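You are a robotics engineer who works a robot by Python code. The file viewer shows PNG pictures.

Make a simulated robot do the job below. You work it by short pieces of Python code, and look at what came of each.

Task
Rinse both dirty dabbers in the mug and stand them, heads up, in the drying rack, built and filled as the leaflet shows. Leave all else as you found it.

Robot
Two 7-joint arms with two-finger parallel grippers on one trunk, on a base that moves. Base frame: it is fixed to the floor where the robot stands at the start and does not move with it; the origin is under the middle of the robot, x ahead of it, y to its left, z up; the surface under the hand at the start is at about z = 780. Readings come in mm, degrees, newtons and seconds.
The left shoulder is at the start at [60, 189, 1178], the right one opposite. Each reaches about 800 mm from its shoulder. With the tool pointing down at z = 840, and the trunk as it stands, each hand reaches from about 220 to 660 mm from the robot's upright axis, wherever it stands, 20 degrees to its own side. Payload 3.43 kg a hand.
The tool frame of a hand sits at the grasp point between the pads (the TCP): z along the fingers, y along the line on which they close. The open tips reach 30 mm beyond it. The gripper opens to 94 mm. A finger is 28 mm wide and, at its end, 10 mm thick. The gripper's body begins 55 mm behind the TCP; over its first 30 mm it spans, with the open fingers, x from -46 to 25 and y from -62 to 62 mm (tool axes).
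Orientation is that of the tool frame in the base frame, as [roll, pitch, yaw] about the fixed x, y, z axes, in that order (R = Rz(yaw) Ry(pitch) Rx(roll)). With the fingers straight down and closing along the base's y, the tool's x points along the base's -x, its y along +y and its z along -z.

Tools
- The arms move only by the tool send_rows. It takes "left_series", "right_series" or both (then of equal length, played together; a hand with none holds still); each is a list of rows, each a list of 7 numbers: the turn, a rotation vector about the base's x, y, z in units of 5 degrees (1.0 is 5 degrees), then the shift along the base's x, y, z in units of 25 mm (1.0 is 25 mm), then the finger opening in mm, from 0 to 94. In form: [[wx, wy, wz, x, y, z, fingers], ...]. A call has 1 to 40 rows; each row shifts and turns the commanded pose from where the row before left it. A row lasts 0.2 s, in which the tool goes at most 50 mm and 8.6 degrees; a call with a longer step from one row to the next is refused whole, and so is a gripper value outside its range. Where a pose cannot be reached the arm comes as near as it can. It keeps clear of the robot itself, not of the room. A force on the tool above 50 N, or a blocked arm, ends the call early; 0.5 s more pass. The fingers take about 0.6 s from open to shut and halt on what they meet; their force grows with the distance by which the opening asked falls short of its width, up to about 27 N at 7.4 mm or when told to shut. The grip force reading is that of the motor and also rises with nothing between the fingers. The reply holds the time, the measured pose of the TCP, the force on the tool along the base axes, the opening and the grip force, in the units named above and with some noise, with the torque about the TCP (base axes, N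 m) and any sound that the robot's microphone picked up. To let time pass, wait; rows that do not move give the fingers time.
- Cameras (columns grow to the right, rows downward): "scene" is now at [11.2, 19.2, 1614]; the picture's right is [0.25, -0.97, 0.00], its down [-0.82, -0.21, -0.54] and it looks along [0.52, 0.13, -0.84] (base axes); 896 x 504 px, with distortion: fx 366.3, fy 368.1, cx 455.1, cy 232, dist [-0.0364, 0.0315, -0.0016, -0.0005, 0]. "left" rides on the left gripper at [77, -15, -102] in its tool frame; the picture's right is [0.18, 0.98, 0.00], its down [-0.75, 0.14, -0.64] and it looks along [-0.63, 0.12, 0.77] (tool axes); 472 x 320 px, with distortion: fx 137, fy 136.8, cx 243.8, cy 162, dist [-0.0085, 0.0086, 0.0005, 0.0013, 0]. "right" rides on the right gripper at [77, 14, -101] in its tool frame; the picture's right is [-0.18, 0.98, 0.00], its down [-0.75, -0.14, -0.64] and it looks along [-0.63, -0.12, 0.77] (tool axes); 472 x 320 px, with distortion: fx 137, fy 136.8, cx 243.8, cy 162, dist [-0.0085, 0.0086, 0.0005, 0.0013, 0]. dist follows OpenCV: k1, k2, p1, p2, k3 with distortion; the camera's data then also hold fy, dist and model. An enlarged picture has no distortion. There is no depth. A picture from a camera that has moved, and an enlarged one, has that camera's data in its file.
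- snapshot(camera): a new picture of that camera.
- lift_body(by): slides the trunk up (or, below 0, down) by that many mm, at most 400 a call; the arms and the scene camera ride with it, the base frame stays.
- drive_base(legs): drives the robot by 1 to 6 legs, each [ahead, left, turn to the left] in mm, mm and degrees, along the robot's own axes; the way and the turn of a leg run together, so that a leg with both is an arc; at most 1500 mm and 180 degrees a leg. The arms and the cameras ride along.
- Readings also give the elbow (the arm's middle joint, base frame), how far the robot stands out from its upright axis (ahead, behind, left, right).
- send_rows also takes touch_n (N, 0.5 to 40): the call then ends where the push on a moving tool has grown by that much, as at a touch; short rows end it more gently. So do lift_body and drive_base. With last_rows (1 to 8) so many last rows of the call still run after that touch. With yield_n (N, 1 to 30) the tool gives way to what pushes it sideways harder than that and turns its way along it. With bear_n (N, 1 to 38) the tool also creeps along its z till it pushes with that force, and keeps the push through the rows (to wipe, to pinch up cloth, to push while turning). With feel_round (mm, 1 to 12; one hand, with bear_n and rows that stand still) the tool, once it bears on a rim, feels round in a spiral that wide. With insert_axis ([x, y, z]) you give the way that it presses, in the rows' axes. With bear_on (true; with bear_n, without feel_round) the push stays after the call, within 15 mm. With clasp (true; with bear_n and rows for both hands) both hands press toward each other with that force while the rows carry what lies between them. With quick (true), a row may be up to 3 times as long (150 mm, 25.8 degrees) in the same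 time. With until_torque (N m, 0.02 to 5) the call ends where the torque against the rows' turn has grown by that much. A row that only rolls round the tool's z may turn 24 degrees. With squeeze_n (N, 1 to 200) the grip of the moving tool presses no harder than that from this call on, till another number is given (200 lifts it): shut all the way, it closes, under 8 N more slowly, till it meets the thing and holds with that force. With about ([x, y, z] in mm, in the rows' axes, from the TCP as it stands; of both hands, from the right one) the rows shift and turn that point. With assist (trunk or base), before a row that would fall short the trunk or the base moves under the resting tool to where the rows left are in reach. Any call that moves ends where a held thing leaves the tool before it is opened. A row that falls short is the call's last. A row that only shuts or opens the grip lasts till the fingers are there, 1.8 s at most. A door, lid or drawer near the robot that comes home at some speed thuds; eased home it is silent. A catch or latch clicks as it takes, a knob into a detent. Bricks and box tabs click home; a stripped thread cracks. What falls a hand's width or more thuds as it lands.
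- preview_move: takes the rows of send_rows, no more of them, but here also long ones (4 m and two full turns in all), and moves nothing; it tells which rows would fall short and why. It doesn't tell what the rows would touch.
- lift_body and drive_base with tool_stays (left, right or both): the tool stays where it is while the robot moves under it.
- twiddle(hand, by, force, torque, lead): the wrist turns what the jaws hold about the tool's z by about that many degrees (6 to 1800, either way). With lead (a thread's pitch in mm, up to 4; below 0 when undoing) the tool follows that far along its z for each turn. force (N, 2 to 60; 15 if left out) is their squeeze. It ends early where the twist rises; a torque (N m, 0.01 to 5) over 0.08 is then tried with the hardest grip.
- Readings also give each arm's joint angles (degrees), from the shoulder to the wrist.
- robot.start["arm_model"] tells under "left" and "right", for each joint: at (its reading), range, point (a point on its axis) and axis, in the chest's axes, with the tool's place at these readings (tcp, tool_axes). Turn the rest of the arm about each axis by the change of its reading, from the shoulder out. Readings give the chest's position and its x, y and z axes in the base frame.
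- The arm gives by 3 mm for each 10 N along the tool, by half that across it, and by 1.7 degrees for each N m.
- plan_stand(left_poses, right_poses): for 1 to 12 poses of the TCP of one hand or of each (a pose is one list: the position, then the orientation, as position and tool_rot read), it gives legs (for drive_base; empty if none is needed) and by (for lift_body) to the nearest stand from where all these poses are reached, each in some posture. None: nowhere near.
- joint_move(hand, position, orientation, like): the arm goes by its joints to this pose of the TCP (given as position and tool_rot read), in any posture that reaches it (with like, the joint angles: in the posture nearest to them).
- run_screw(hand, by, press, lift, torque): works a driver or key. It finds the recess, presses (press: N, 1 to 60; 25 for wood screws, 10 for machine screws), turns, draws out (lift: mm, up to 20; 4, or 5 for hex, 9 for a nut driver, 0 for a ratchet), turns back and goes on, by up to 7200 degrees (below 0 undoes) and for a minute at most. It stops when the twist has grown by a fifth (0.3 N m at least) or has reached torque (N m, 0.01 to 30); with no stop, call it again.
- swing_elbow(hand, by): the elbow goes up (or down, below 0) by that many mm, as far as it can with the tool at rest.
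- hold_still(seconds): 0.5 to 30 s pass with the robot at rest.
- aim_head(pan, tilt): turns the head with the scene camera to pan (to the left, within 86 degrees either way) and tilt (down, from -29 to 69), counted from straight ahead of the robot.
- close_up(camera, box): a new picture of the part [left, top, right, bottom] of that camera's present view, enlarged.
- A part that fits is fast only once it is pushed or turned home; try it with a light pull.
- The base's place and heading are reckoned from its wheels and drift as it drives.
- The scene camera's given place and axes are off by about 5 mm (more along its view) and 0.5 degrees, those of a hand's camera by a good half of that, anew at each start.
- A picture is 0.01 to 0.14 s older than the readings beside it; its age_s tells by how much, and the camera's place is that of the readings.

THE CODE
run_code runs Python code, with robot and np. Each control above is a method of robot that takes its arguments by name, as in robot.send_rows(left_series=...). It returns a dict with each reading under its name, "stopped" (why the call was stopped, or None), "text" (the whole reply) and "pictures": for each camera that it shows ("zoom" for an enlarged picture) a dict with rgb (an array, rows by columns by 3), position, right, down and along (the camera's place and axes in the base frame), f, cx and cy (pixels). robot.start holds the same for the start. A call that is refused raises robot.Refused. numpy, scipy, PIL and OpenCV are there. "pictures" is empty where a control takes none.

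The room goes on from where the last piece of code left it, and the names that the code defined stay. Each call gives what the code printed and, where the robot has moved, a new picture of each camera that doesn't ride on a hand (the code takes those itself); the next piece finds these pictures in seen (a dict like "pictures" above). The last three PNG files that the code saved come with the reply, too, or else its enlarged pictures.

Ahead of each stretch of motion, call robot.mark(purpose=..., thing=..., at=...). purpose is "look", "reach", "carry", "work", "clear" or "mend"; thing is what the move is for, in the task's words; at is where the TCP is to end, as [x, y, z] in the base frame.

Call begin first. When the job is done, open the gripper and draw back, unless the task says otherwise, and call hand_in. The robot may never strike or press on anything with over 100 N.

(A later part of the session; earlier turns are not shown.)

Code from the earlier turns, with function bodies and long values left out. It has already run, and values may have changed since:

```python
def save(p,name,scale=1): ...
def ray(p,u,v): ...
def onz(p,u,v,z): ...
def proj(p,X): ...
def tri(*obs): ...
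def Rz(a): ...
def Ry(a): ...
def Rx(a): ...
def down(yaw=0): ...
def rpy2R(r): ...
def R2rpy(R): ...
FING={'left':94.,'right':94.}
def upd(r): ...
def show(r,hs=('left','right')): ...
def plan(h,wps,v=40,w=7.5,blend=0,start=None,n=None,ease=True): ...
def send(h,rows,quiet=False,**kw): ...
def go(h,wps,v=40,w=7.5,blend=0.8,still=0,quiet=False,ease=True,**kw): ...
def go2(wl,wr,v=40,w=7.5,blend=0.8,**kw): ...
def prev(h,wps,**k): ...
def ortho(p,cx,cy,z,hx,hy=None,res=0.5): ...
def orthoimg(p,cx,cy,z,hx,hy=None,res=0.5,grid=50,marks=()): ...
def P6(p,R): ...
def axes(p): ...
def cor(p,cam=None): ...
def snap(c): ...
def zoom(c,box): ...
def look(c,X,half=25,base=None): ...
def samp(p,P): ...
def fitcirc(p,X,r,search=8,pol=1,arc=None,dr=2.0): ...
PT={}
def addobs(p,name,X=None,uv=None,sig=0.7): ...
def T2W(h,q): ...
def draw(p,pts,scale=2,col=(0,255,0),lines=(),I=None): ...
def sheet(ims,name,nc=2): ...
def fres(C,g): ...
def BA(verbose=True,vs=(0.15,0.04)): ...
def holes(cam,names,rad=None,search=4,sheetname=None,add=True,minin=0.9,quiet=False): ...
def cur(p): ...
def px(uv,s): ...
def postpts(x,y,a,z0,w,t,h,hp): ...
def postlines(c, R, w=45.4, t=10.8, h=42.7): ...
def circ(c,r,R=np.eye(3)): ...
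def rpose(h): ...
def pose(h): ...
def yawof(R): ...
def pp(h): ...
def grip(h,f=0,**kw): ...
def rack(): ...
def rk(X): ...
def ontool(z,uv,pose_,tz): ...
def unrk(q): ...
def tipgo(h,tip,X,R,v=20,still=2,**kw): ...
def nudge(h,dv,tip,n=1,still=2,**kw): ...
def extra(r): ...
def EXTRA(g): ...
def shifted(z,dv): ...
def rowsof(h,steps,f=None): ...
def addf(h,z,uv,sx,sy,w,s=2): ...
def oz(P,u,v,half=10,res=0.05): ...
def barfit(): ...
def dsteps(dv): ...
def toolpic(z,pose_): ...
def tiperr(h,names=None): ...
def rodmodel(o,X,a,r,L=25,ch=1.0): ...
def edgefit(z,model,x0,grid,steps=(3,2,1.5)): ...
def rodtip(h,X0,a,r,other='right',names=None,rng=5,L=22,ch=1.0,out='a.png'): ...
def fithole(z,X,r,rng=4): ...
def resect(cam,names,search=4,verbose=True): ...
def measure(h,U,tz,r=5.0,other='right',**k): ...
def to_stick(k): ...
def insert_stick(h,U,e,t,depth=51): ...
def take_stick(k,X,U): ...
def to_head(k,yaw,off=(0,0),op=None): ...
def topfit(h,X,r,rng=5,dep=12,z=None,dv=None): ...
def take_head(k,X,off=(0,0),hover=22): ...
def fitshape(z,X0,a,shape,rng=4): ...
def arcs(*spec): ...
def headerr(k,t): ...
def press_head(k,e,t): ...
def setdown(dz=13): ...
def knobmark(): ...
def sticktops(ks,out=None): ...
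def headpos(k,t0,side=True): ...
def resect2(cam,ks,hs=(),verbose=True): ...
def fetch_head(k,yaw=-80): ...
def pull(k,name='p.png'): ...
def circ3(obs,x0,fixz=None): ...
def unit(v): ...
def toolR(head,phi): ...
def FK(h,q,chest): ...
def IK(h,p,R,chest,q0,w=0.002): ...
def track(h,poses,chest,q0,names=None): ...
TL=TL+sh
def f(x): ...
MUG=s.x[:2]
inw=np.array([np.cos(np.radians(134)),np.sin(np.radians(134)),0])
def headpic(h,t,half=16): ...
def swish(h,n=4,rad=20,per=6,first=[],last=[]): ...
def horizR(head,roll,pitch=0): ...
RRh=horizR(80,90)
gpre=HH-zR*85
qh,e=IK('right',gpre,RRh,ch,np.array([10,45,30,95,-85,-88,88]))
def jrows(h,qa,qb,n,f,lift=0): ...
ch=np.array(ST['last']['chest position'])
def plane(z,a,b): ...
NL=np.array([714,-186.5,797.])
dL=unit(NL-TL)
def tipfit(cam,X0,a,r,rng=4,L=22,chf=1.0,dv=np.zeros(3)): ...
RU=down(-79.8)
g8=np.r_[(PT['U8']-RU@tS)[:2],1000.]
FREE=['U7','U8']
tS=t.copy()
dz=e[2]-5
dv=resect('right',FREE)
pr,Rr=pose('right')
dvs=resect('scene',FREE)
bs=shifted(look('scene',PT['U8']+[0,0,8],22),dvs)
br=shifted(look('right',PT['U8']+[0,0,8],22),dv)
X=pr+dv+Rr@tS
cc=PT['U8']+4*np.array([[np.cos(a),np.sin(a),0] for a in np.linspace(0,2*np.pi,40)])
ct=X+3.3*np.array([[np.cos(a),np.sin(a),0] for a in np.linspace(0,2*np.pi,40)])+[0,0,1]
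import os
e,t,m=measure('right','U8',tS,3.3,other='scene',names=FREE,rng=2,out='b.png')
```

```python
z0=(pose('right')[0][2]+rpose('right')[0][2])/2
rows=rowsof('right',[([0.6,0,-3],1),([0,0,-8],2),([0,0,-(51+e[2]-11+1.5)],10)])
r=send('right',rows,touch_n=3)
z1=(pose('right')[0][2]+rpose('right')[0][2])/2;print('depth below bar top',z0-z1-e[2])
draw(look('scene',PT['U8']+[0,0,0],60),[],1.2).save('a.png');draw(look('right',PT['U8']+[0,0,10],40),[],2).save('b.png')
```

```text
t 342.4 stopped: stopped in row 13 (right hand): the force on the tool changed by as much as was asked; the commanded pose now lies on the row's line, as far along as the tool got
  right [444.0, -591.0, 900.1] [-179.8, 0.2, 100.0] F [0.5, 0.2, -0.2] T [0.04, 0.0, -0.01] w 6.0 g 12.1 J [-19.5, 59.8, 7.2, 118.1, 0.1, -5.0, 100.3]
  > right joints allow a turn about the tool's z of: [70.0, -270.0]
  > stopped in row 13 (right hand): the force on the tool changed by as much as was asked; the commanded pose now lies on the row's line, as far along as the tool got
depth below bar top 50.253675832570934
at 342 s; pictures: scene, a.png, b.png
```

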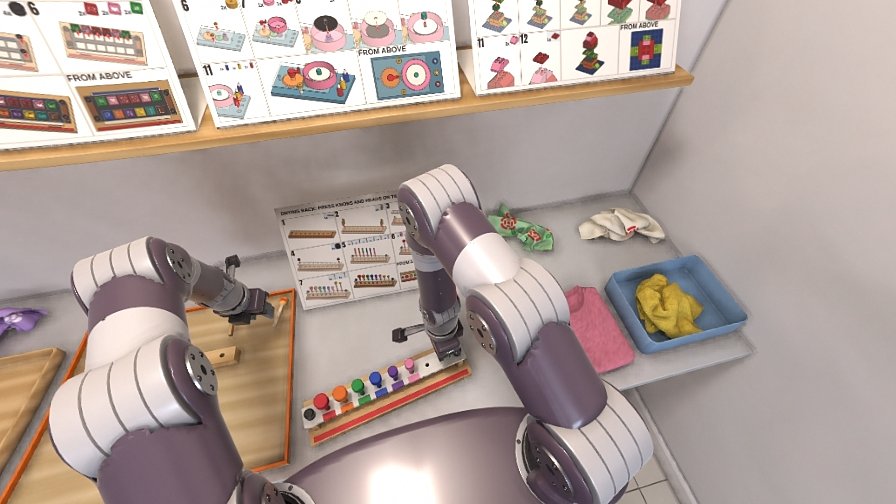

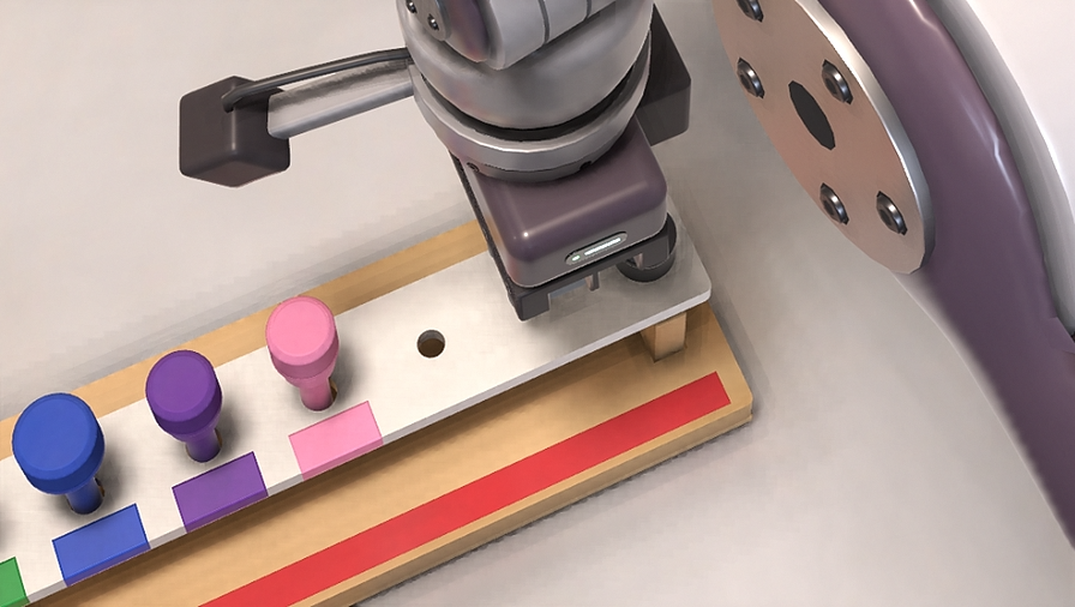

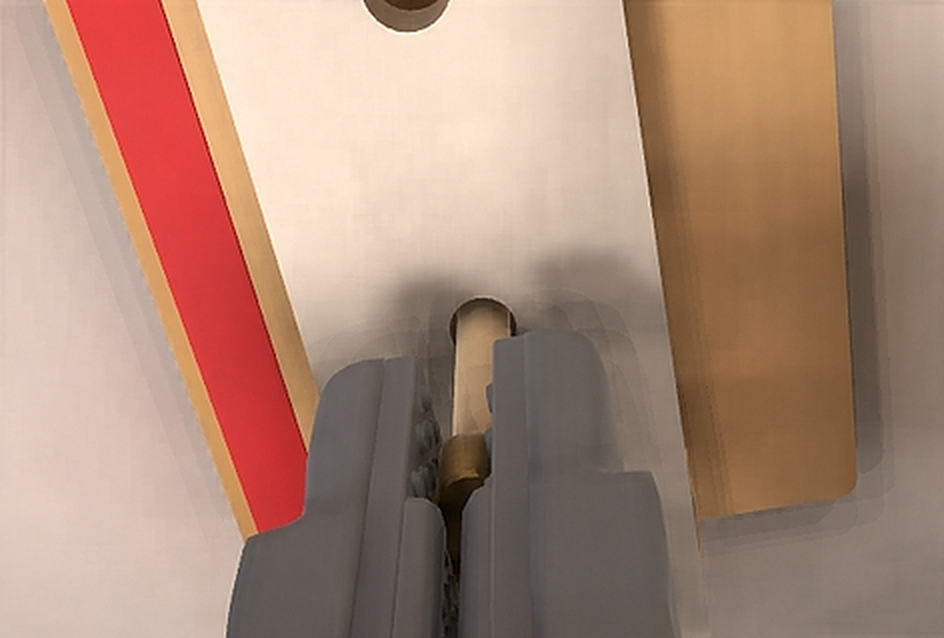

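```python
np.set_printoptions(precision=1,suppress=True)
sc=snap('scene');print(onz(sc,752,352,780),onz(sc,632,190,780))
qR=np.array(r['right_joint angles']);pr,Rr=pose('right')
PK=np.array([350,-940,1060.]);RK=down(-100)
qk=track('right',[(pr+[0,0,70],RU),(PK,RK)],ch,qR)
print(gpre,qh)
qh2,e_=IK('right',gpre,RRh,ch,np.array(qh,float))
for a in np.linspace(0,1,11):
    P,Q,J=FK('right',qk+(qh2-qk)*a,ch);print(round(a,1),P,P+Q@[0,0,30],P+Q@[77,14,-101])
print(np.array(FK('right',qk,ch)[2]))
print(np.array(FK('left',np.array([-46,52,15,68,0,14,0.]),ch)[2]))
wp=[(pr+[0,0,60],RU,34),(pr+[-20,-90,130],down(-85),34),(PK,RK,34)]
FING['right']=34;prev('right',wp,v=42,w=7.5,blend=.8);FING['right']=0
```

```text
[  282.7 -1395.    780. ] [  914.7 -1420.3   780. ]
right 0 [-21.0, 49.0, 4.0, 124.0, -0.0, 3.0, 101.0] err 0.0 worst 0.0
right 1 [50.0, 32.0, 1.0, 130.0, -0.0, 16.0, 50.0] err 0.0 worst 0.0
[ 475.2 -613.7 1070. ] [  21.    52.    34.2   95.8 -101.1  -89.6   88.2]
0.0 [ 350. -940. 1060.] [ 350. -940. 1030.] [ 377.2 -866.6 1161. ]
0.1 [ 384.9 -959.9 1045. ] [ 387.7 -963.6 1015.3] [ 391.2 -871.1 1136.6]
0.2 [ 428.8 -964.8 1033.5] [ 435.8 -970.4 1004.9] [ 409.2 -869.2 1116. ]
0.3 [ 475.7 -951.8 1025.1] [ 487.5 -956.8  998. ] [ 428.4 -859.  1099.1]
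0.4 [ 518.9 -920.7 1019.7] [ 535.3 -922.7  994.7] [ 445.2 -839.9 1085.9]
0.5 [ 551.9 -873.8 1017.5] [ 571.6 -870.8  995.1] [ 455.9 -813.4 1076.4]
0.6 [ 569.8 -816.2 1019.2] [ 590.7 -806.8  999.9] [ 457.8 -782.6 1070.7]
0.7 [ 569.6 -754.5 1025.1] [ 589.6 -738.3 1009.7] [ 449.6 -751.7 1069.1]
0.8 [ 551.5 -696.  1035.8] [ 568.1 -673.5 1024.9] [ 432.2 -725.2 1071.2]
0.9 [ 518.3 -647.3 1051. ] [ 529.8 -620.2 1045.3] [ 408.3 -707.1 1076.6]
1.0 [ 475.2 -613.7 1070. ] [ 480.4 -584.2 1070. ] [ 381.9 -699.8 1084. ]
[[ 150.  -702.  1166.7]
 [ 149.9 -702.1 1266.7]
 [ 204.  -766.8 1401.3]
 [ 278.9 -856.1 1514.5]
 [ 316.2 -900.2 1441.4]
 [ 350.  -940.  1265. ]
 [ 350.  -940.  1195. ]]
[[ 150.  -324.4 1167.1]
 [ 149.9 -324.5 1267.1]
 [ 236.7 -414.6 1364.8]
 [ 347.6 -529.4 1395. ]
 [ 407.1 -591.1 1358.3]
 [ 497.7 -684.5 1228.3]
 [ 522.8 -710.4 1168.3]]
every row is in reach
at 342 s; pictures: scene
```

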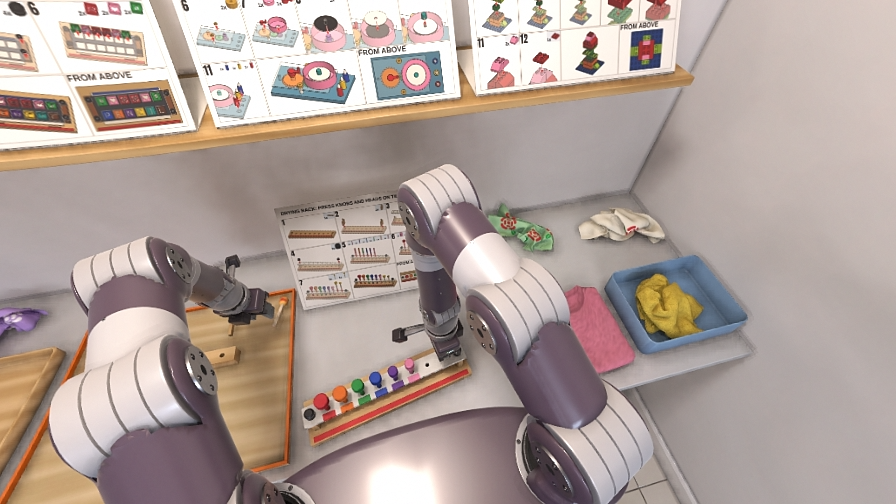

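```python
robot.mark(purpose='clear',thing='small dabber',at=[float(x) for x in PK])
r=grip('right',34)
r=go('right',wp,v=42)
draw(look('scene',PT['U8']+[0,10,10],70),[],1.2).save('a.png')
```

```text
t 342.9 stopped: None
  right [444.9, -590.9, 899.5] [-179.7, 0.2, 100.0] F [0.1, -0.1, 0.4] T [0.02, -0.03, 0.0] w 34.0 g 0.0 J [-19.4, 59.8, 7.1, 118.0, 0.4, -4.7, 100.0]
  > right joints allow a turn about the tool's z of: [70.0, -270.0]
t 347.5 stopped: None
  right [347.8, -939.2, 1058.9] [180.0, -0.2, 80.3] F [-0.5, 1.4, 0.7] T [0.01, 0.02, -0.03] w 34.0 g 0.0 J [52.5, 31.1, 3.4, 129.8, 0.5, 15.6, 47.7]
  > right joints allow a turn about the tool's z of: [120.0, -220.0]
at 347 s; pictures: scene, a.png
```

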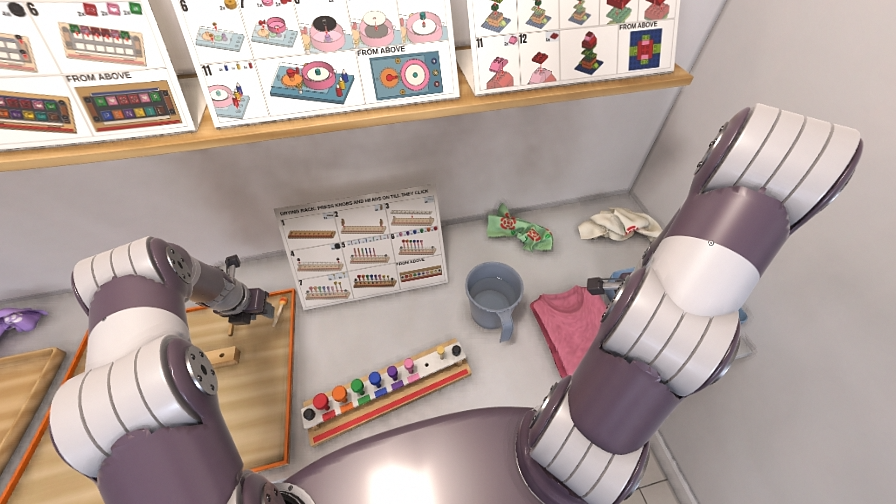

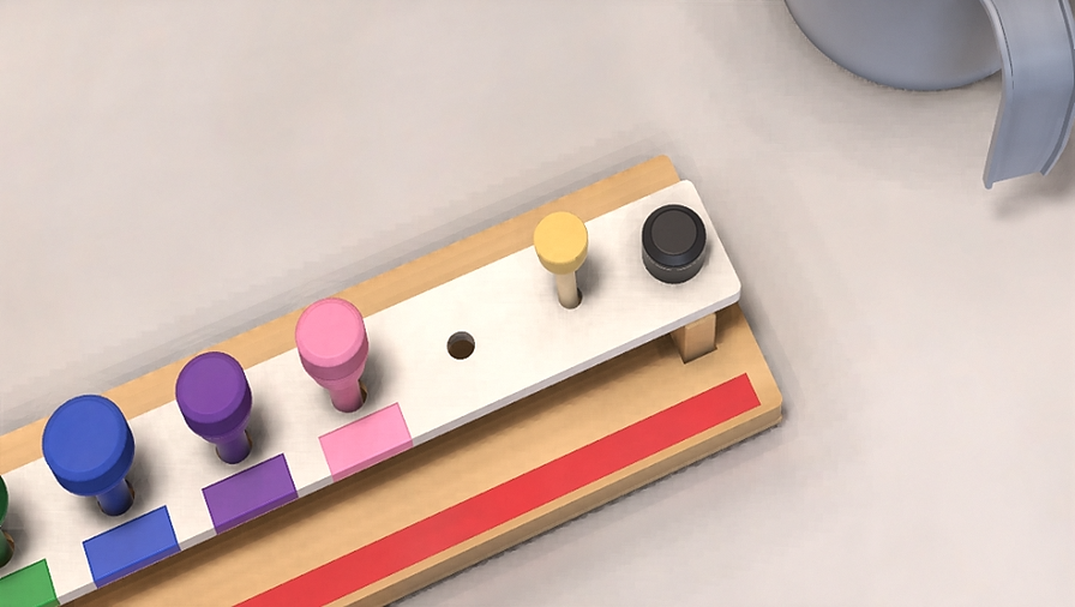

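```python
zl=look('left',(TL+NL)/2+[5,0,0],62);zs=look('scene',(TL+NL)/2,55)
draw(zl,[TL,NL],2.5).save('a.png');draw(zs,[TL,NL],1.5).save('b.png')
z1,X1,I1=tipfit('left',TL,dL,4.0,rng=5,L=45);z2,X2,I2=tipfit('scene',TL,dL,4.0,rng=5,L=45)
print(tri((z1,*proj(z1,X1)),(z2,*proj(z2,X2))))
sheet([I1,I2.resize((I2.width*2//3,I2.height*2//3))],'c.png')
```

```text
left fit [-2.6 -2. ] q 0.67
   scene fit [ 0.1 -1.6] q 0.82
(array([ 634.5, -177.3,  825.3]), [1.1, 1.1])
at 347 s; pictures: a.png, b.png, c.png
```

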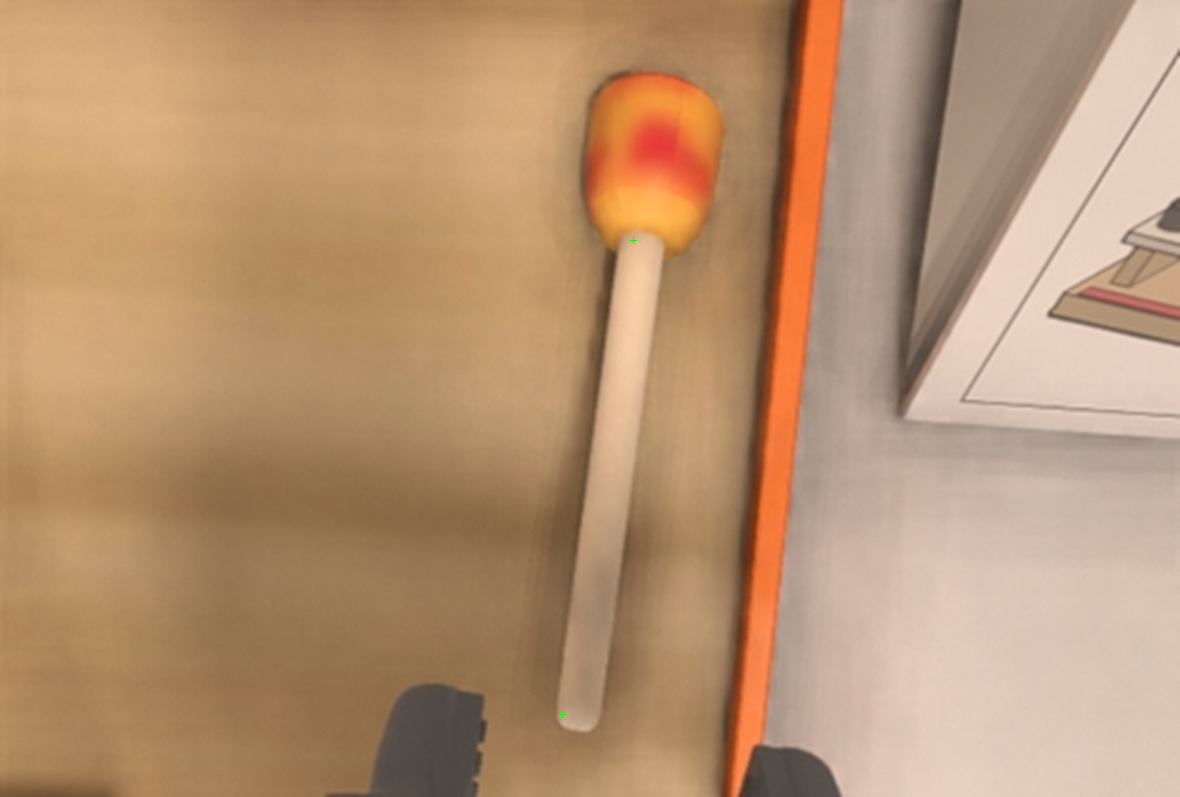

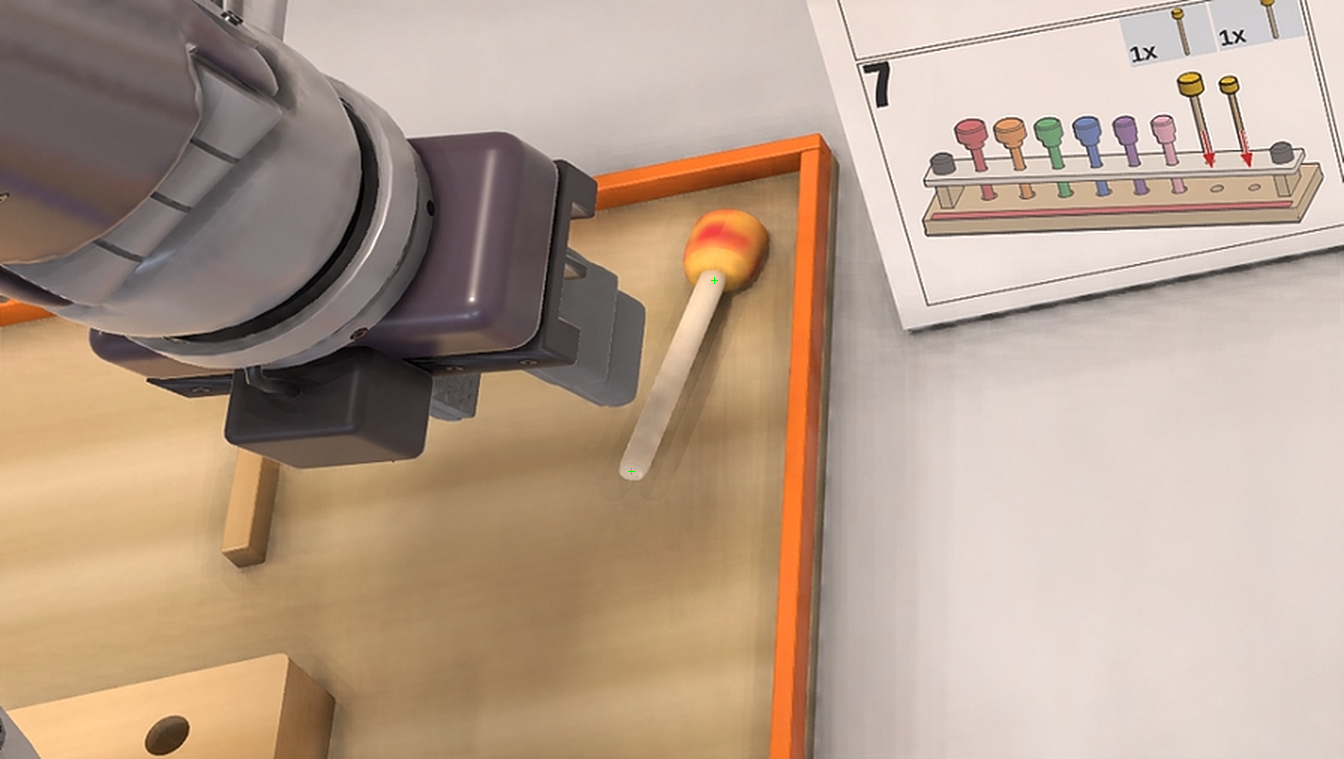

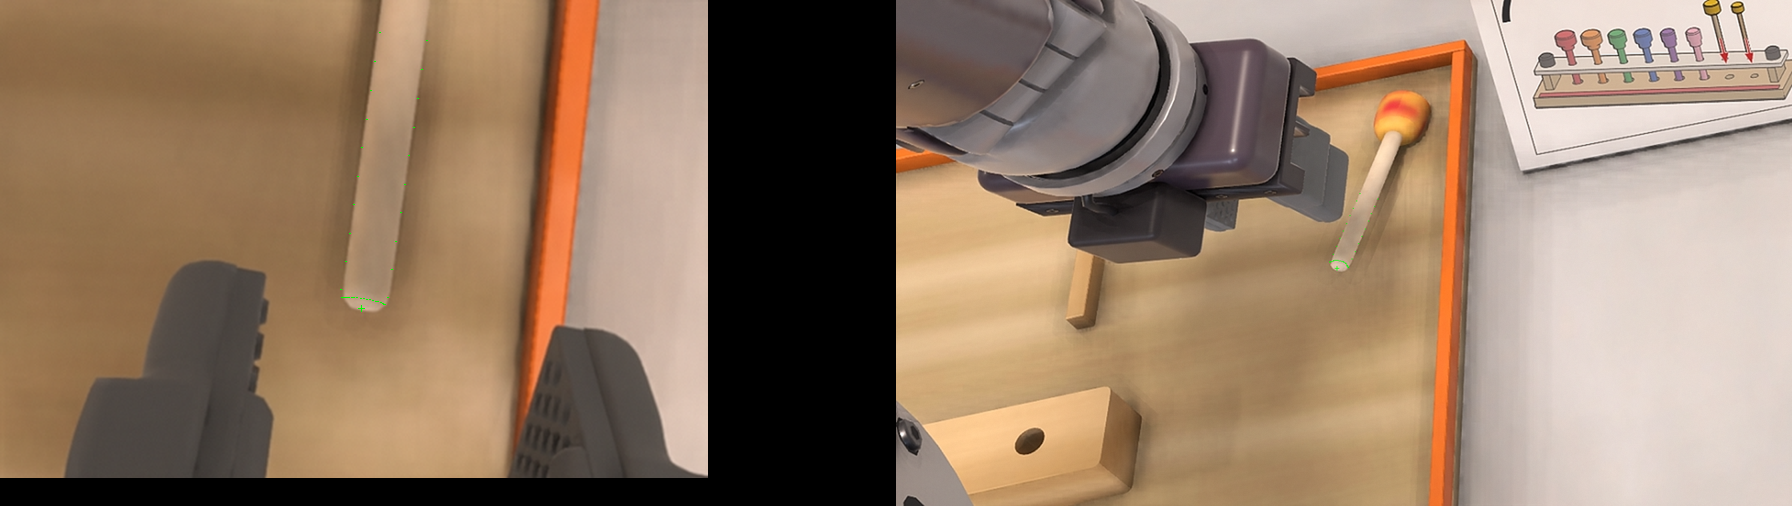

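```python
TL2=onz(z1,*proj(z1,X1),824.5);N2=onz(zl,*px((642,240),2.5),798.)
print(TL2,N2,tri((zl,*px((642,240),2.5)),(zs,*px((714,280),1.5))))
dL=unit(N2-TL2);hd=np.degrees(np.arctan2(dL[1],dL[0]));print(hd,np.degrees(np.arcsin(dL[2])),np.linalg.norm(N2-TL2))
RP=toolR(hd,15);G=np.array([-14,0,15.]);gp=TL2-RP@G;print(gp)
robot.mark(purpose='reach',thing='large dirty dabber (end of its handle)',at=[float(x) for x in gp])
r=go('left',[(gp-RP[:,2]*35,RP,26),(gp,RP,26)],v=25,still=1)
pl,Rl=pose('left')
draw(look('left',[TL2,N2+[20,0,0]],22),[pl+Rl@G,pl+Rl@(G+RP.T@dL*80)],2.5).save('a.png');draw(look('scene',(TL+NL)/2,55),[TL2],1.2).save('b.png')
```

```text
[ 634.8 -178.3  824.5] [ 713.9 -188.   798. ] (array([ 713.4, -187.5,  799. ]), [0.6, 0.6])
-6.984710250663676 -18.395255388230282 83.974906823914
[ 644.4 -179.5  842.6]
t 349.6 stopped: None
  left [644.5, -178.9, 843.1] [-179.7, -15.0, -7.4] F [0.1, -0.2, 0.1] T [-0.01, 0.0, -0.01] w 26.3 g 0.1 J [17.5, 74.7, 18.7, 58.7, 24.2, 15.2, 131.5]
  > left joints allow a turn about the tool's z of: [310.0, -40.0]
at 350 s; pictures: scene, a.png, b.png
```

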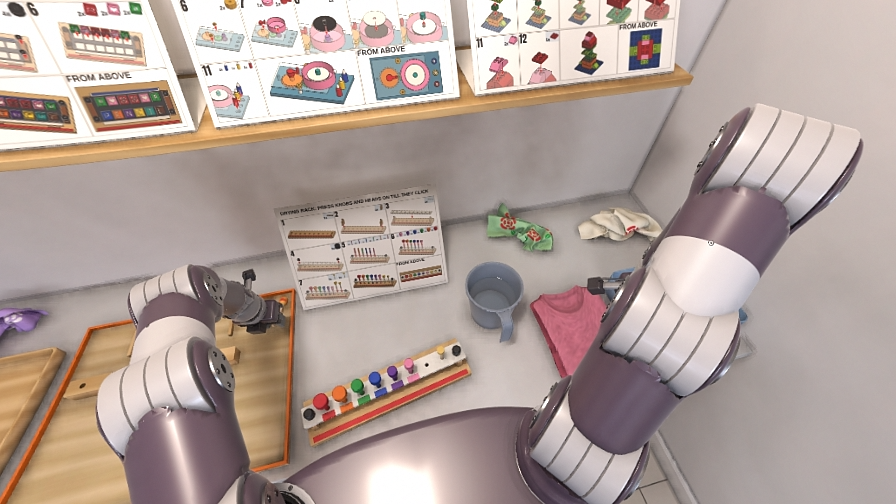

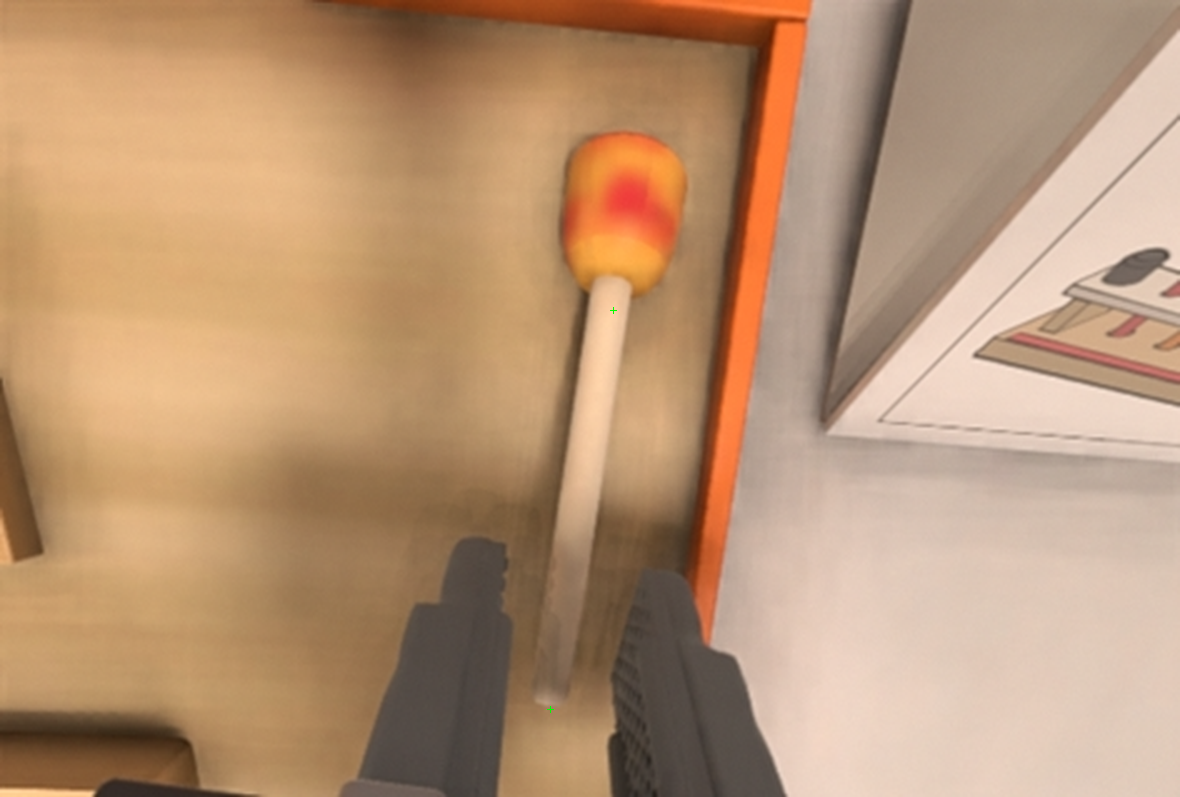

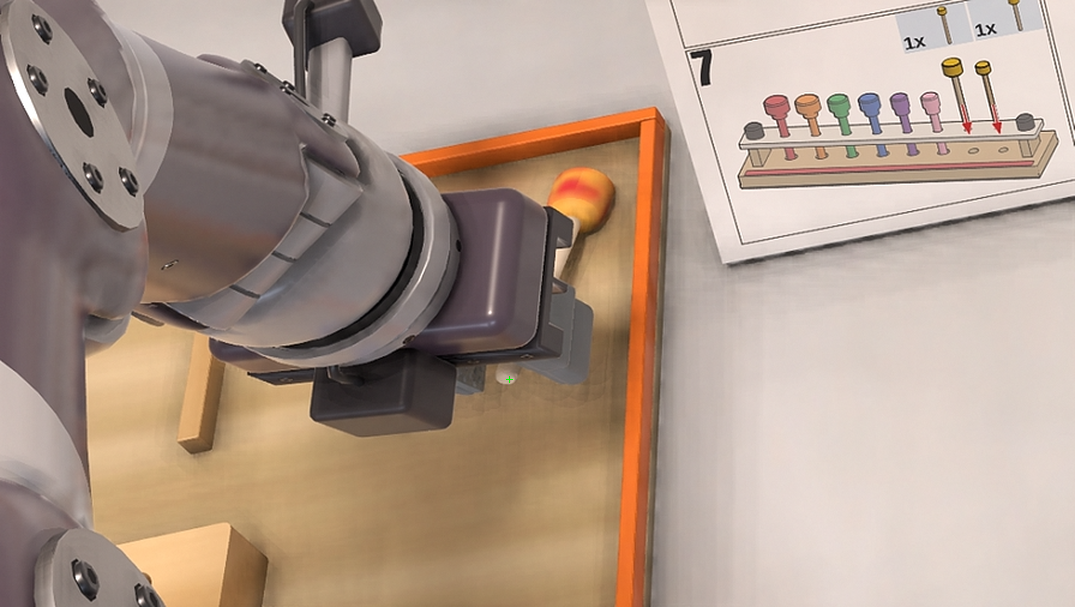

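```python
z3,X3,I3=tipfit('left',TL2,dL,4.0,rng=4,L=45)
Xt,er=tri((z1,*proj(z1,X1)),(z2,*proj(z2,X2)),(z3,*proj(z3,X3)));print(Xt,er,Rl.T@(Xt-pl))
r=grip('left',0,squeeze_n=200)
pl,Rl=pose('left');dT=RP.T@dL
zh=look('left',[TL2,N2+[20,0,0]],22)
draw(zh,[pl+Rl@G,pl+Rl@(G+dT*84),pl+Rl@(G+dT*103)],2.5).save('a.png');draw(look('scene',(TL+NL)/2,55),[TL2,N2],1.2).save('b.png')
```

```text
left fit [ 0.4 -0.6] q 0.59
[ 634.5 -177.5  825.3] [0.9, 1.2, 0.3] [-14.1  -0.9  14.7]
t 350.2 stopped: None
  left [644.5, -178.8, 843.2] [-179.7, -14.9, -7.4] F [1.0, -0.1, 0.8] T [-0.02, -0.01, -0.01] w 6.5 g 27.3 J [17.5, 74.8, 18.6, 58.8, 23.9, 15.3, 131.8]
  > left joints allow a turn about the tool's z of: [310.0, -40.0]
at 350 s; pictures: scene, a.png, b.png
```

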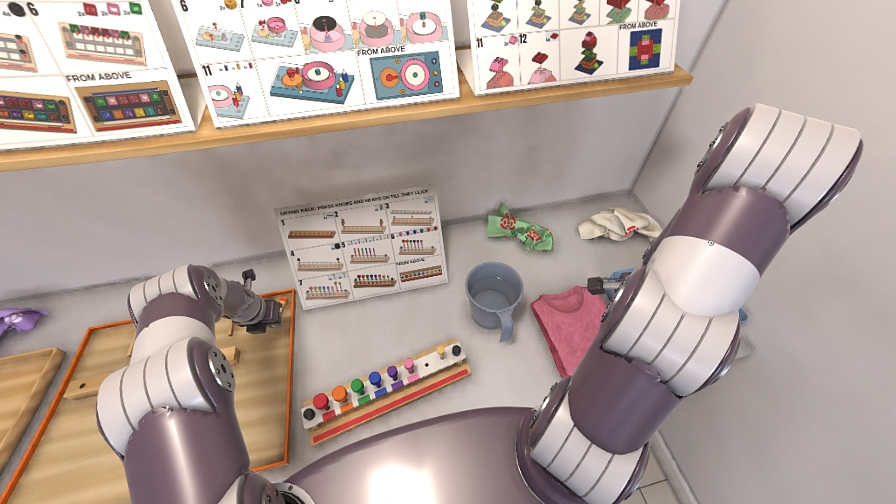

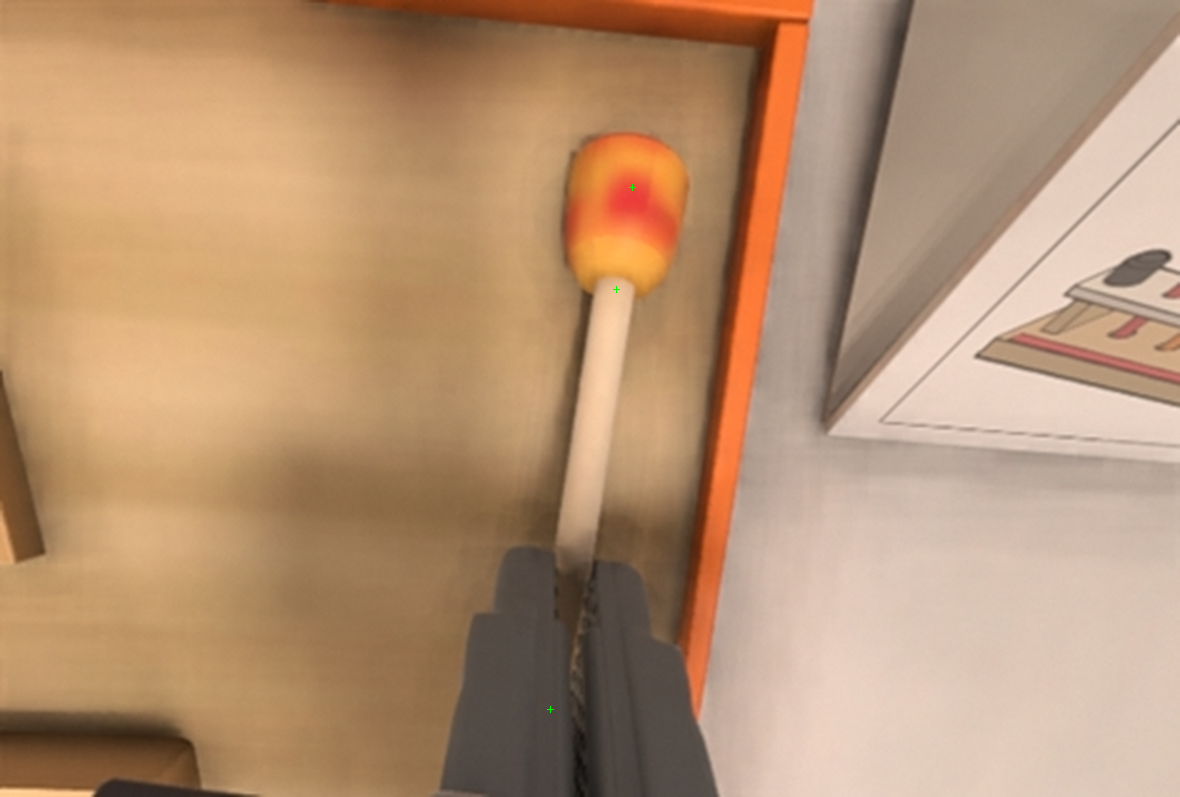

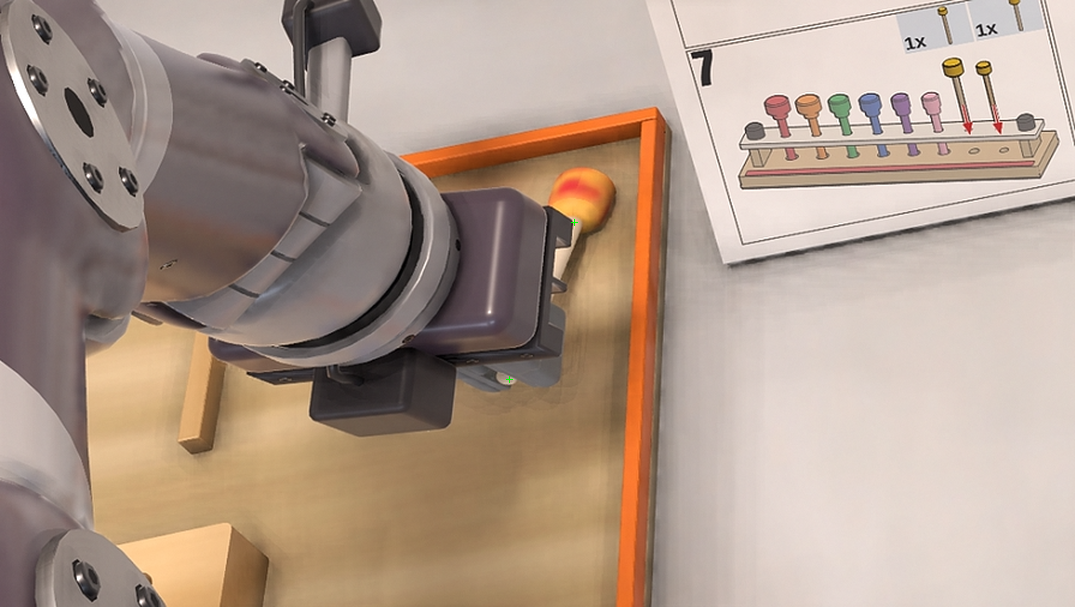

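```python
HtL=G+dT*96;RM2=toolR(134,-30)
gM2=np.array([MUG[0],MUG[1],844])+14*np.r_[inw[:2],0]-RM2@HtL;print(gM2,HtL,RM2@dT)
wp=[(pl+[-8,0,55],Rl),([585,-270,1000],toolR(-50,5)),([555,-440,1050],toolR(-115,-8)),([555,-620,1060],toolR(-175,-20)),(gM2+[0,0,105],RM2)]
rows=plan('left',wp,40,7.5,0.8);t=robot.preview_move(left_series=rows)['text'];print(len(rows),t)
if 'every row' in t:
    robot.mark(purpose='carry',thing='large dirty dabber to the mug',at=[float(x) for x in gM2+[0,0,105]])
    r=send('left',rows)
    pl,Rl=pose('left');cm=np.array([[MUG[0]+68*np.cos(a),MUG[1]+68*np.sin(a),919] for a in np.linspace(0,2*np.pi,50)])
    draw(look('left',[MUG[0],MUG[1],919],85),[pl+Rl@HtL,pl+Rl@HtL-[0,0,105]],2,lines=[cm]).save('a.png')
    draw(look('scene',[MUG[0],MUG[1],930],110),[pl+Rl@HtL],1.2,lines=[cm]).save('b.png')
```

```text
[ 569.8 -760.7  935.8] [66.1  0.  67.8] [-0.3  0.3 -0.9]
33 every row is in reach
t 357.3 stopped: None
  left [572.4, -758.6, 1049.5] [179.8, 30.4, 134.3] F [1.7, 1.6, 11.5] T [0.15, -0.07, 0.02] w 6.4 g 27.6 J [-46.9, 56.3, 7.8, 71.1, -1.0, 14.3, 1.2]
  > left joints allow a turn about the tool's z of: [170.0, -170.0]
  > heard: pop, pop
at 360 s; pictures: scene, a.png, b.png
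```

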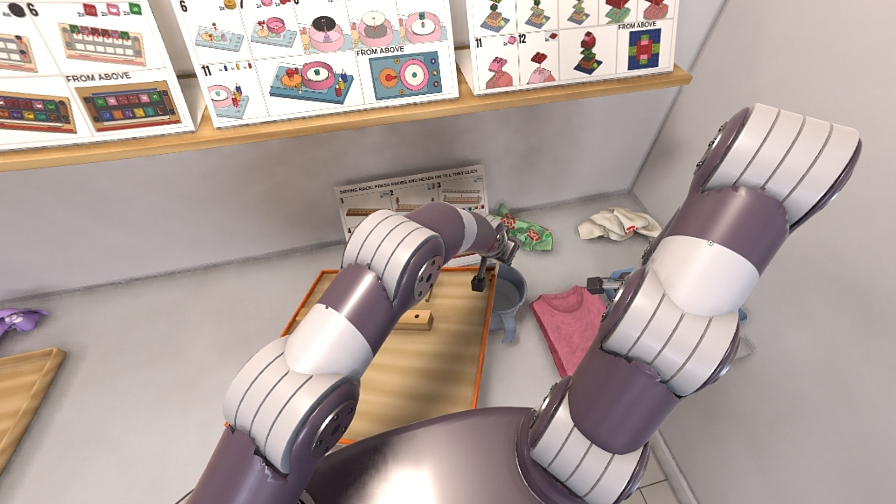

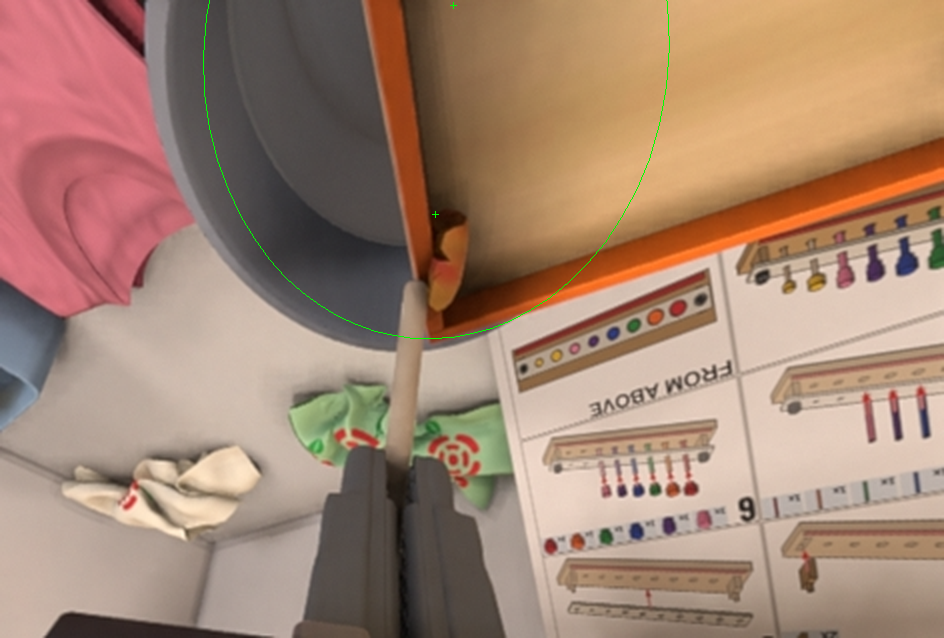

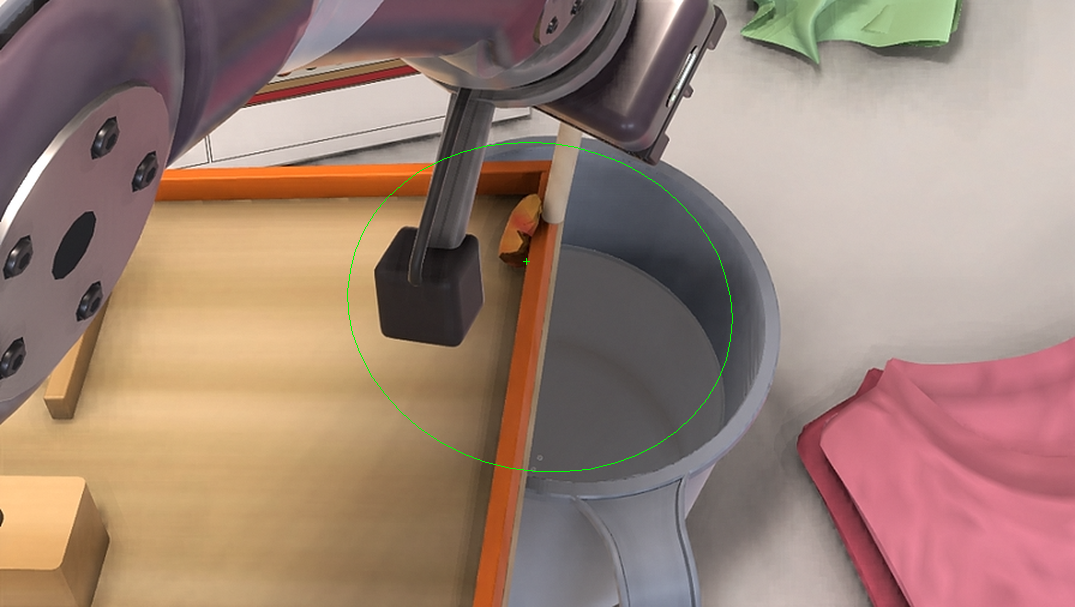

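```python
print(r['text'])
draw(snap('left'),[],3).save('a.png');draw(snap('right'),[],3).save('b.png')
draw(zoom('scene',[250,170,570,450]),[],1.5).save('c.png')
```

```text
time_s: 357.3
left_position: [572.4, -758.6, 1049.5]
left_tool_rot: [179.8, 30.4, 134.3]
left_wrist_force: [1.7, 1.6, 11.5]
left_ft_torque: [0.15, -0.07, 0.02]
left_width: 6.4
left_gripper_force: 27.6
left_joint angles: [-46.9, 56.3, 7.8, 71.1, -1.0, 14.3, 1.2]
left_elbow: [351.4, -530.7, 1393.0]
right_position: [346.4, -940.5, 1057.9]
right_tool_rot: [179.9, -0.2, 80.3]
right_wrist_force: [0.5, 0.8, 0.6]
right_ft_torque: [-0.02, -0.01, -0.01]
right_width: 34.0
right_gripper_force: 0.0
right_joint angles: [52.4, 31.2, 3.4, 129.7, 0.3, 15.7, 48.0]
right_elbow: [279.8, -853.9, 1510.1]
left joints allow a turn about the tool's z of: [170.0, -170.0]
trunk travel left (down, up): [-840.0, 150.0]
robot x, y, heading: [93.9, -512.3, 0.7]
stands out: [508.0, 231.0, 280.0, 487.0]
chest position: [89.3, -512.6, 1268.6]
chest axes: [[0.9999, 0.0171, -0.0005], [-0.0171, 0.9999, 0.0014], [0.0005, -0.0013, 1.0]]
head pan, tilt: [-14.9, 49.9]
heard: pop, pop
at 360 s; pictures: a.png, b.png, c.png
```

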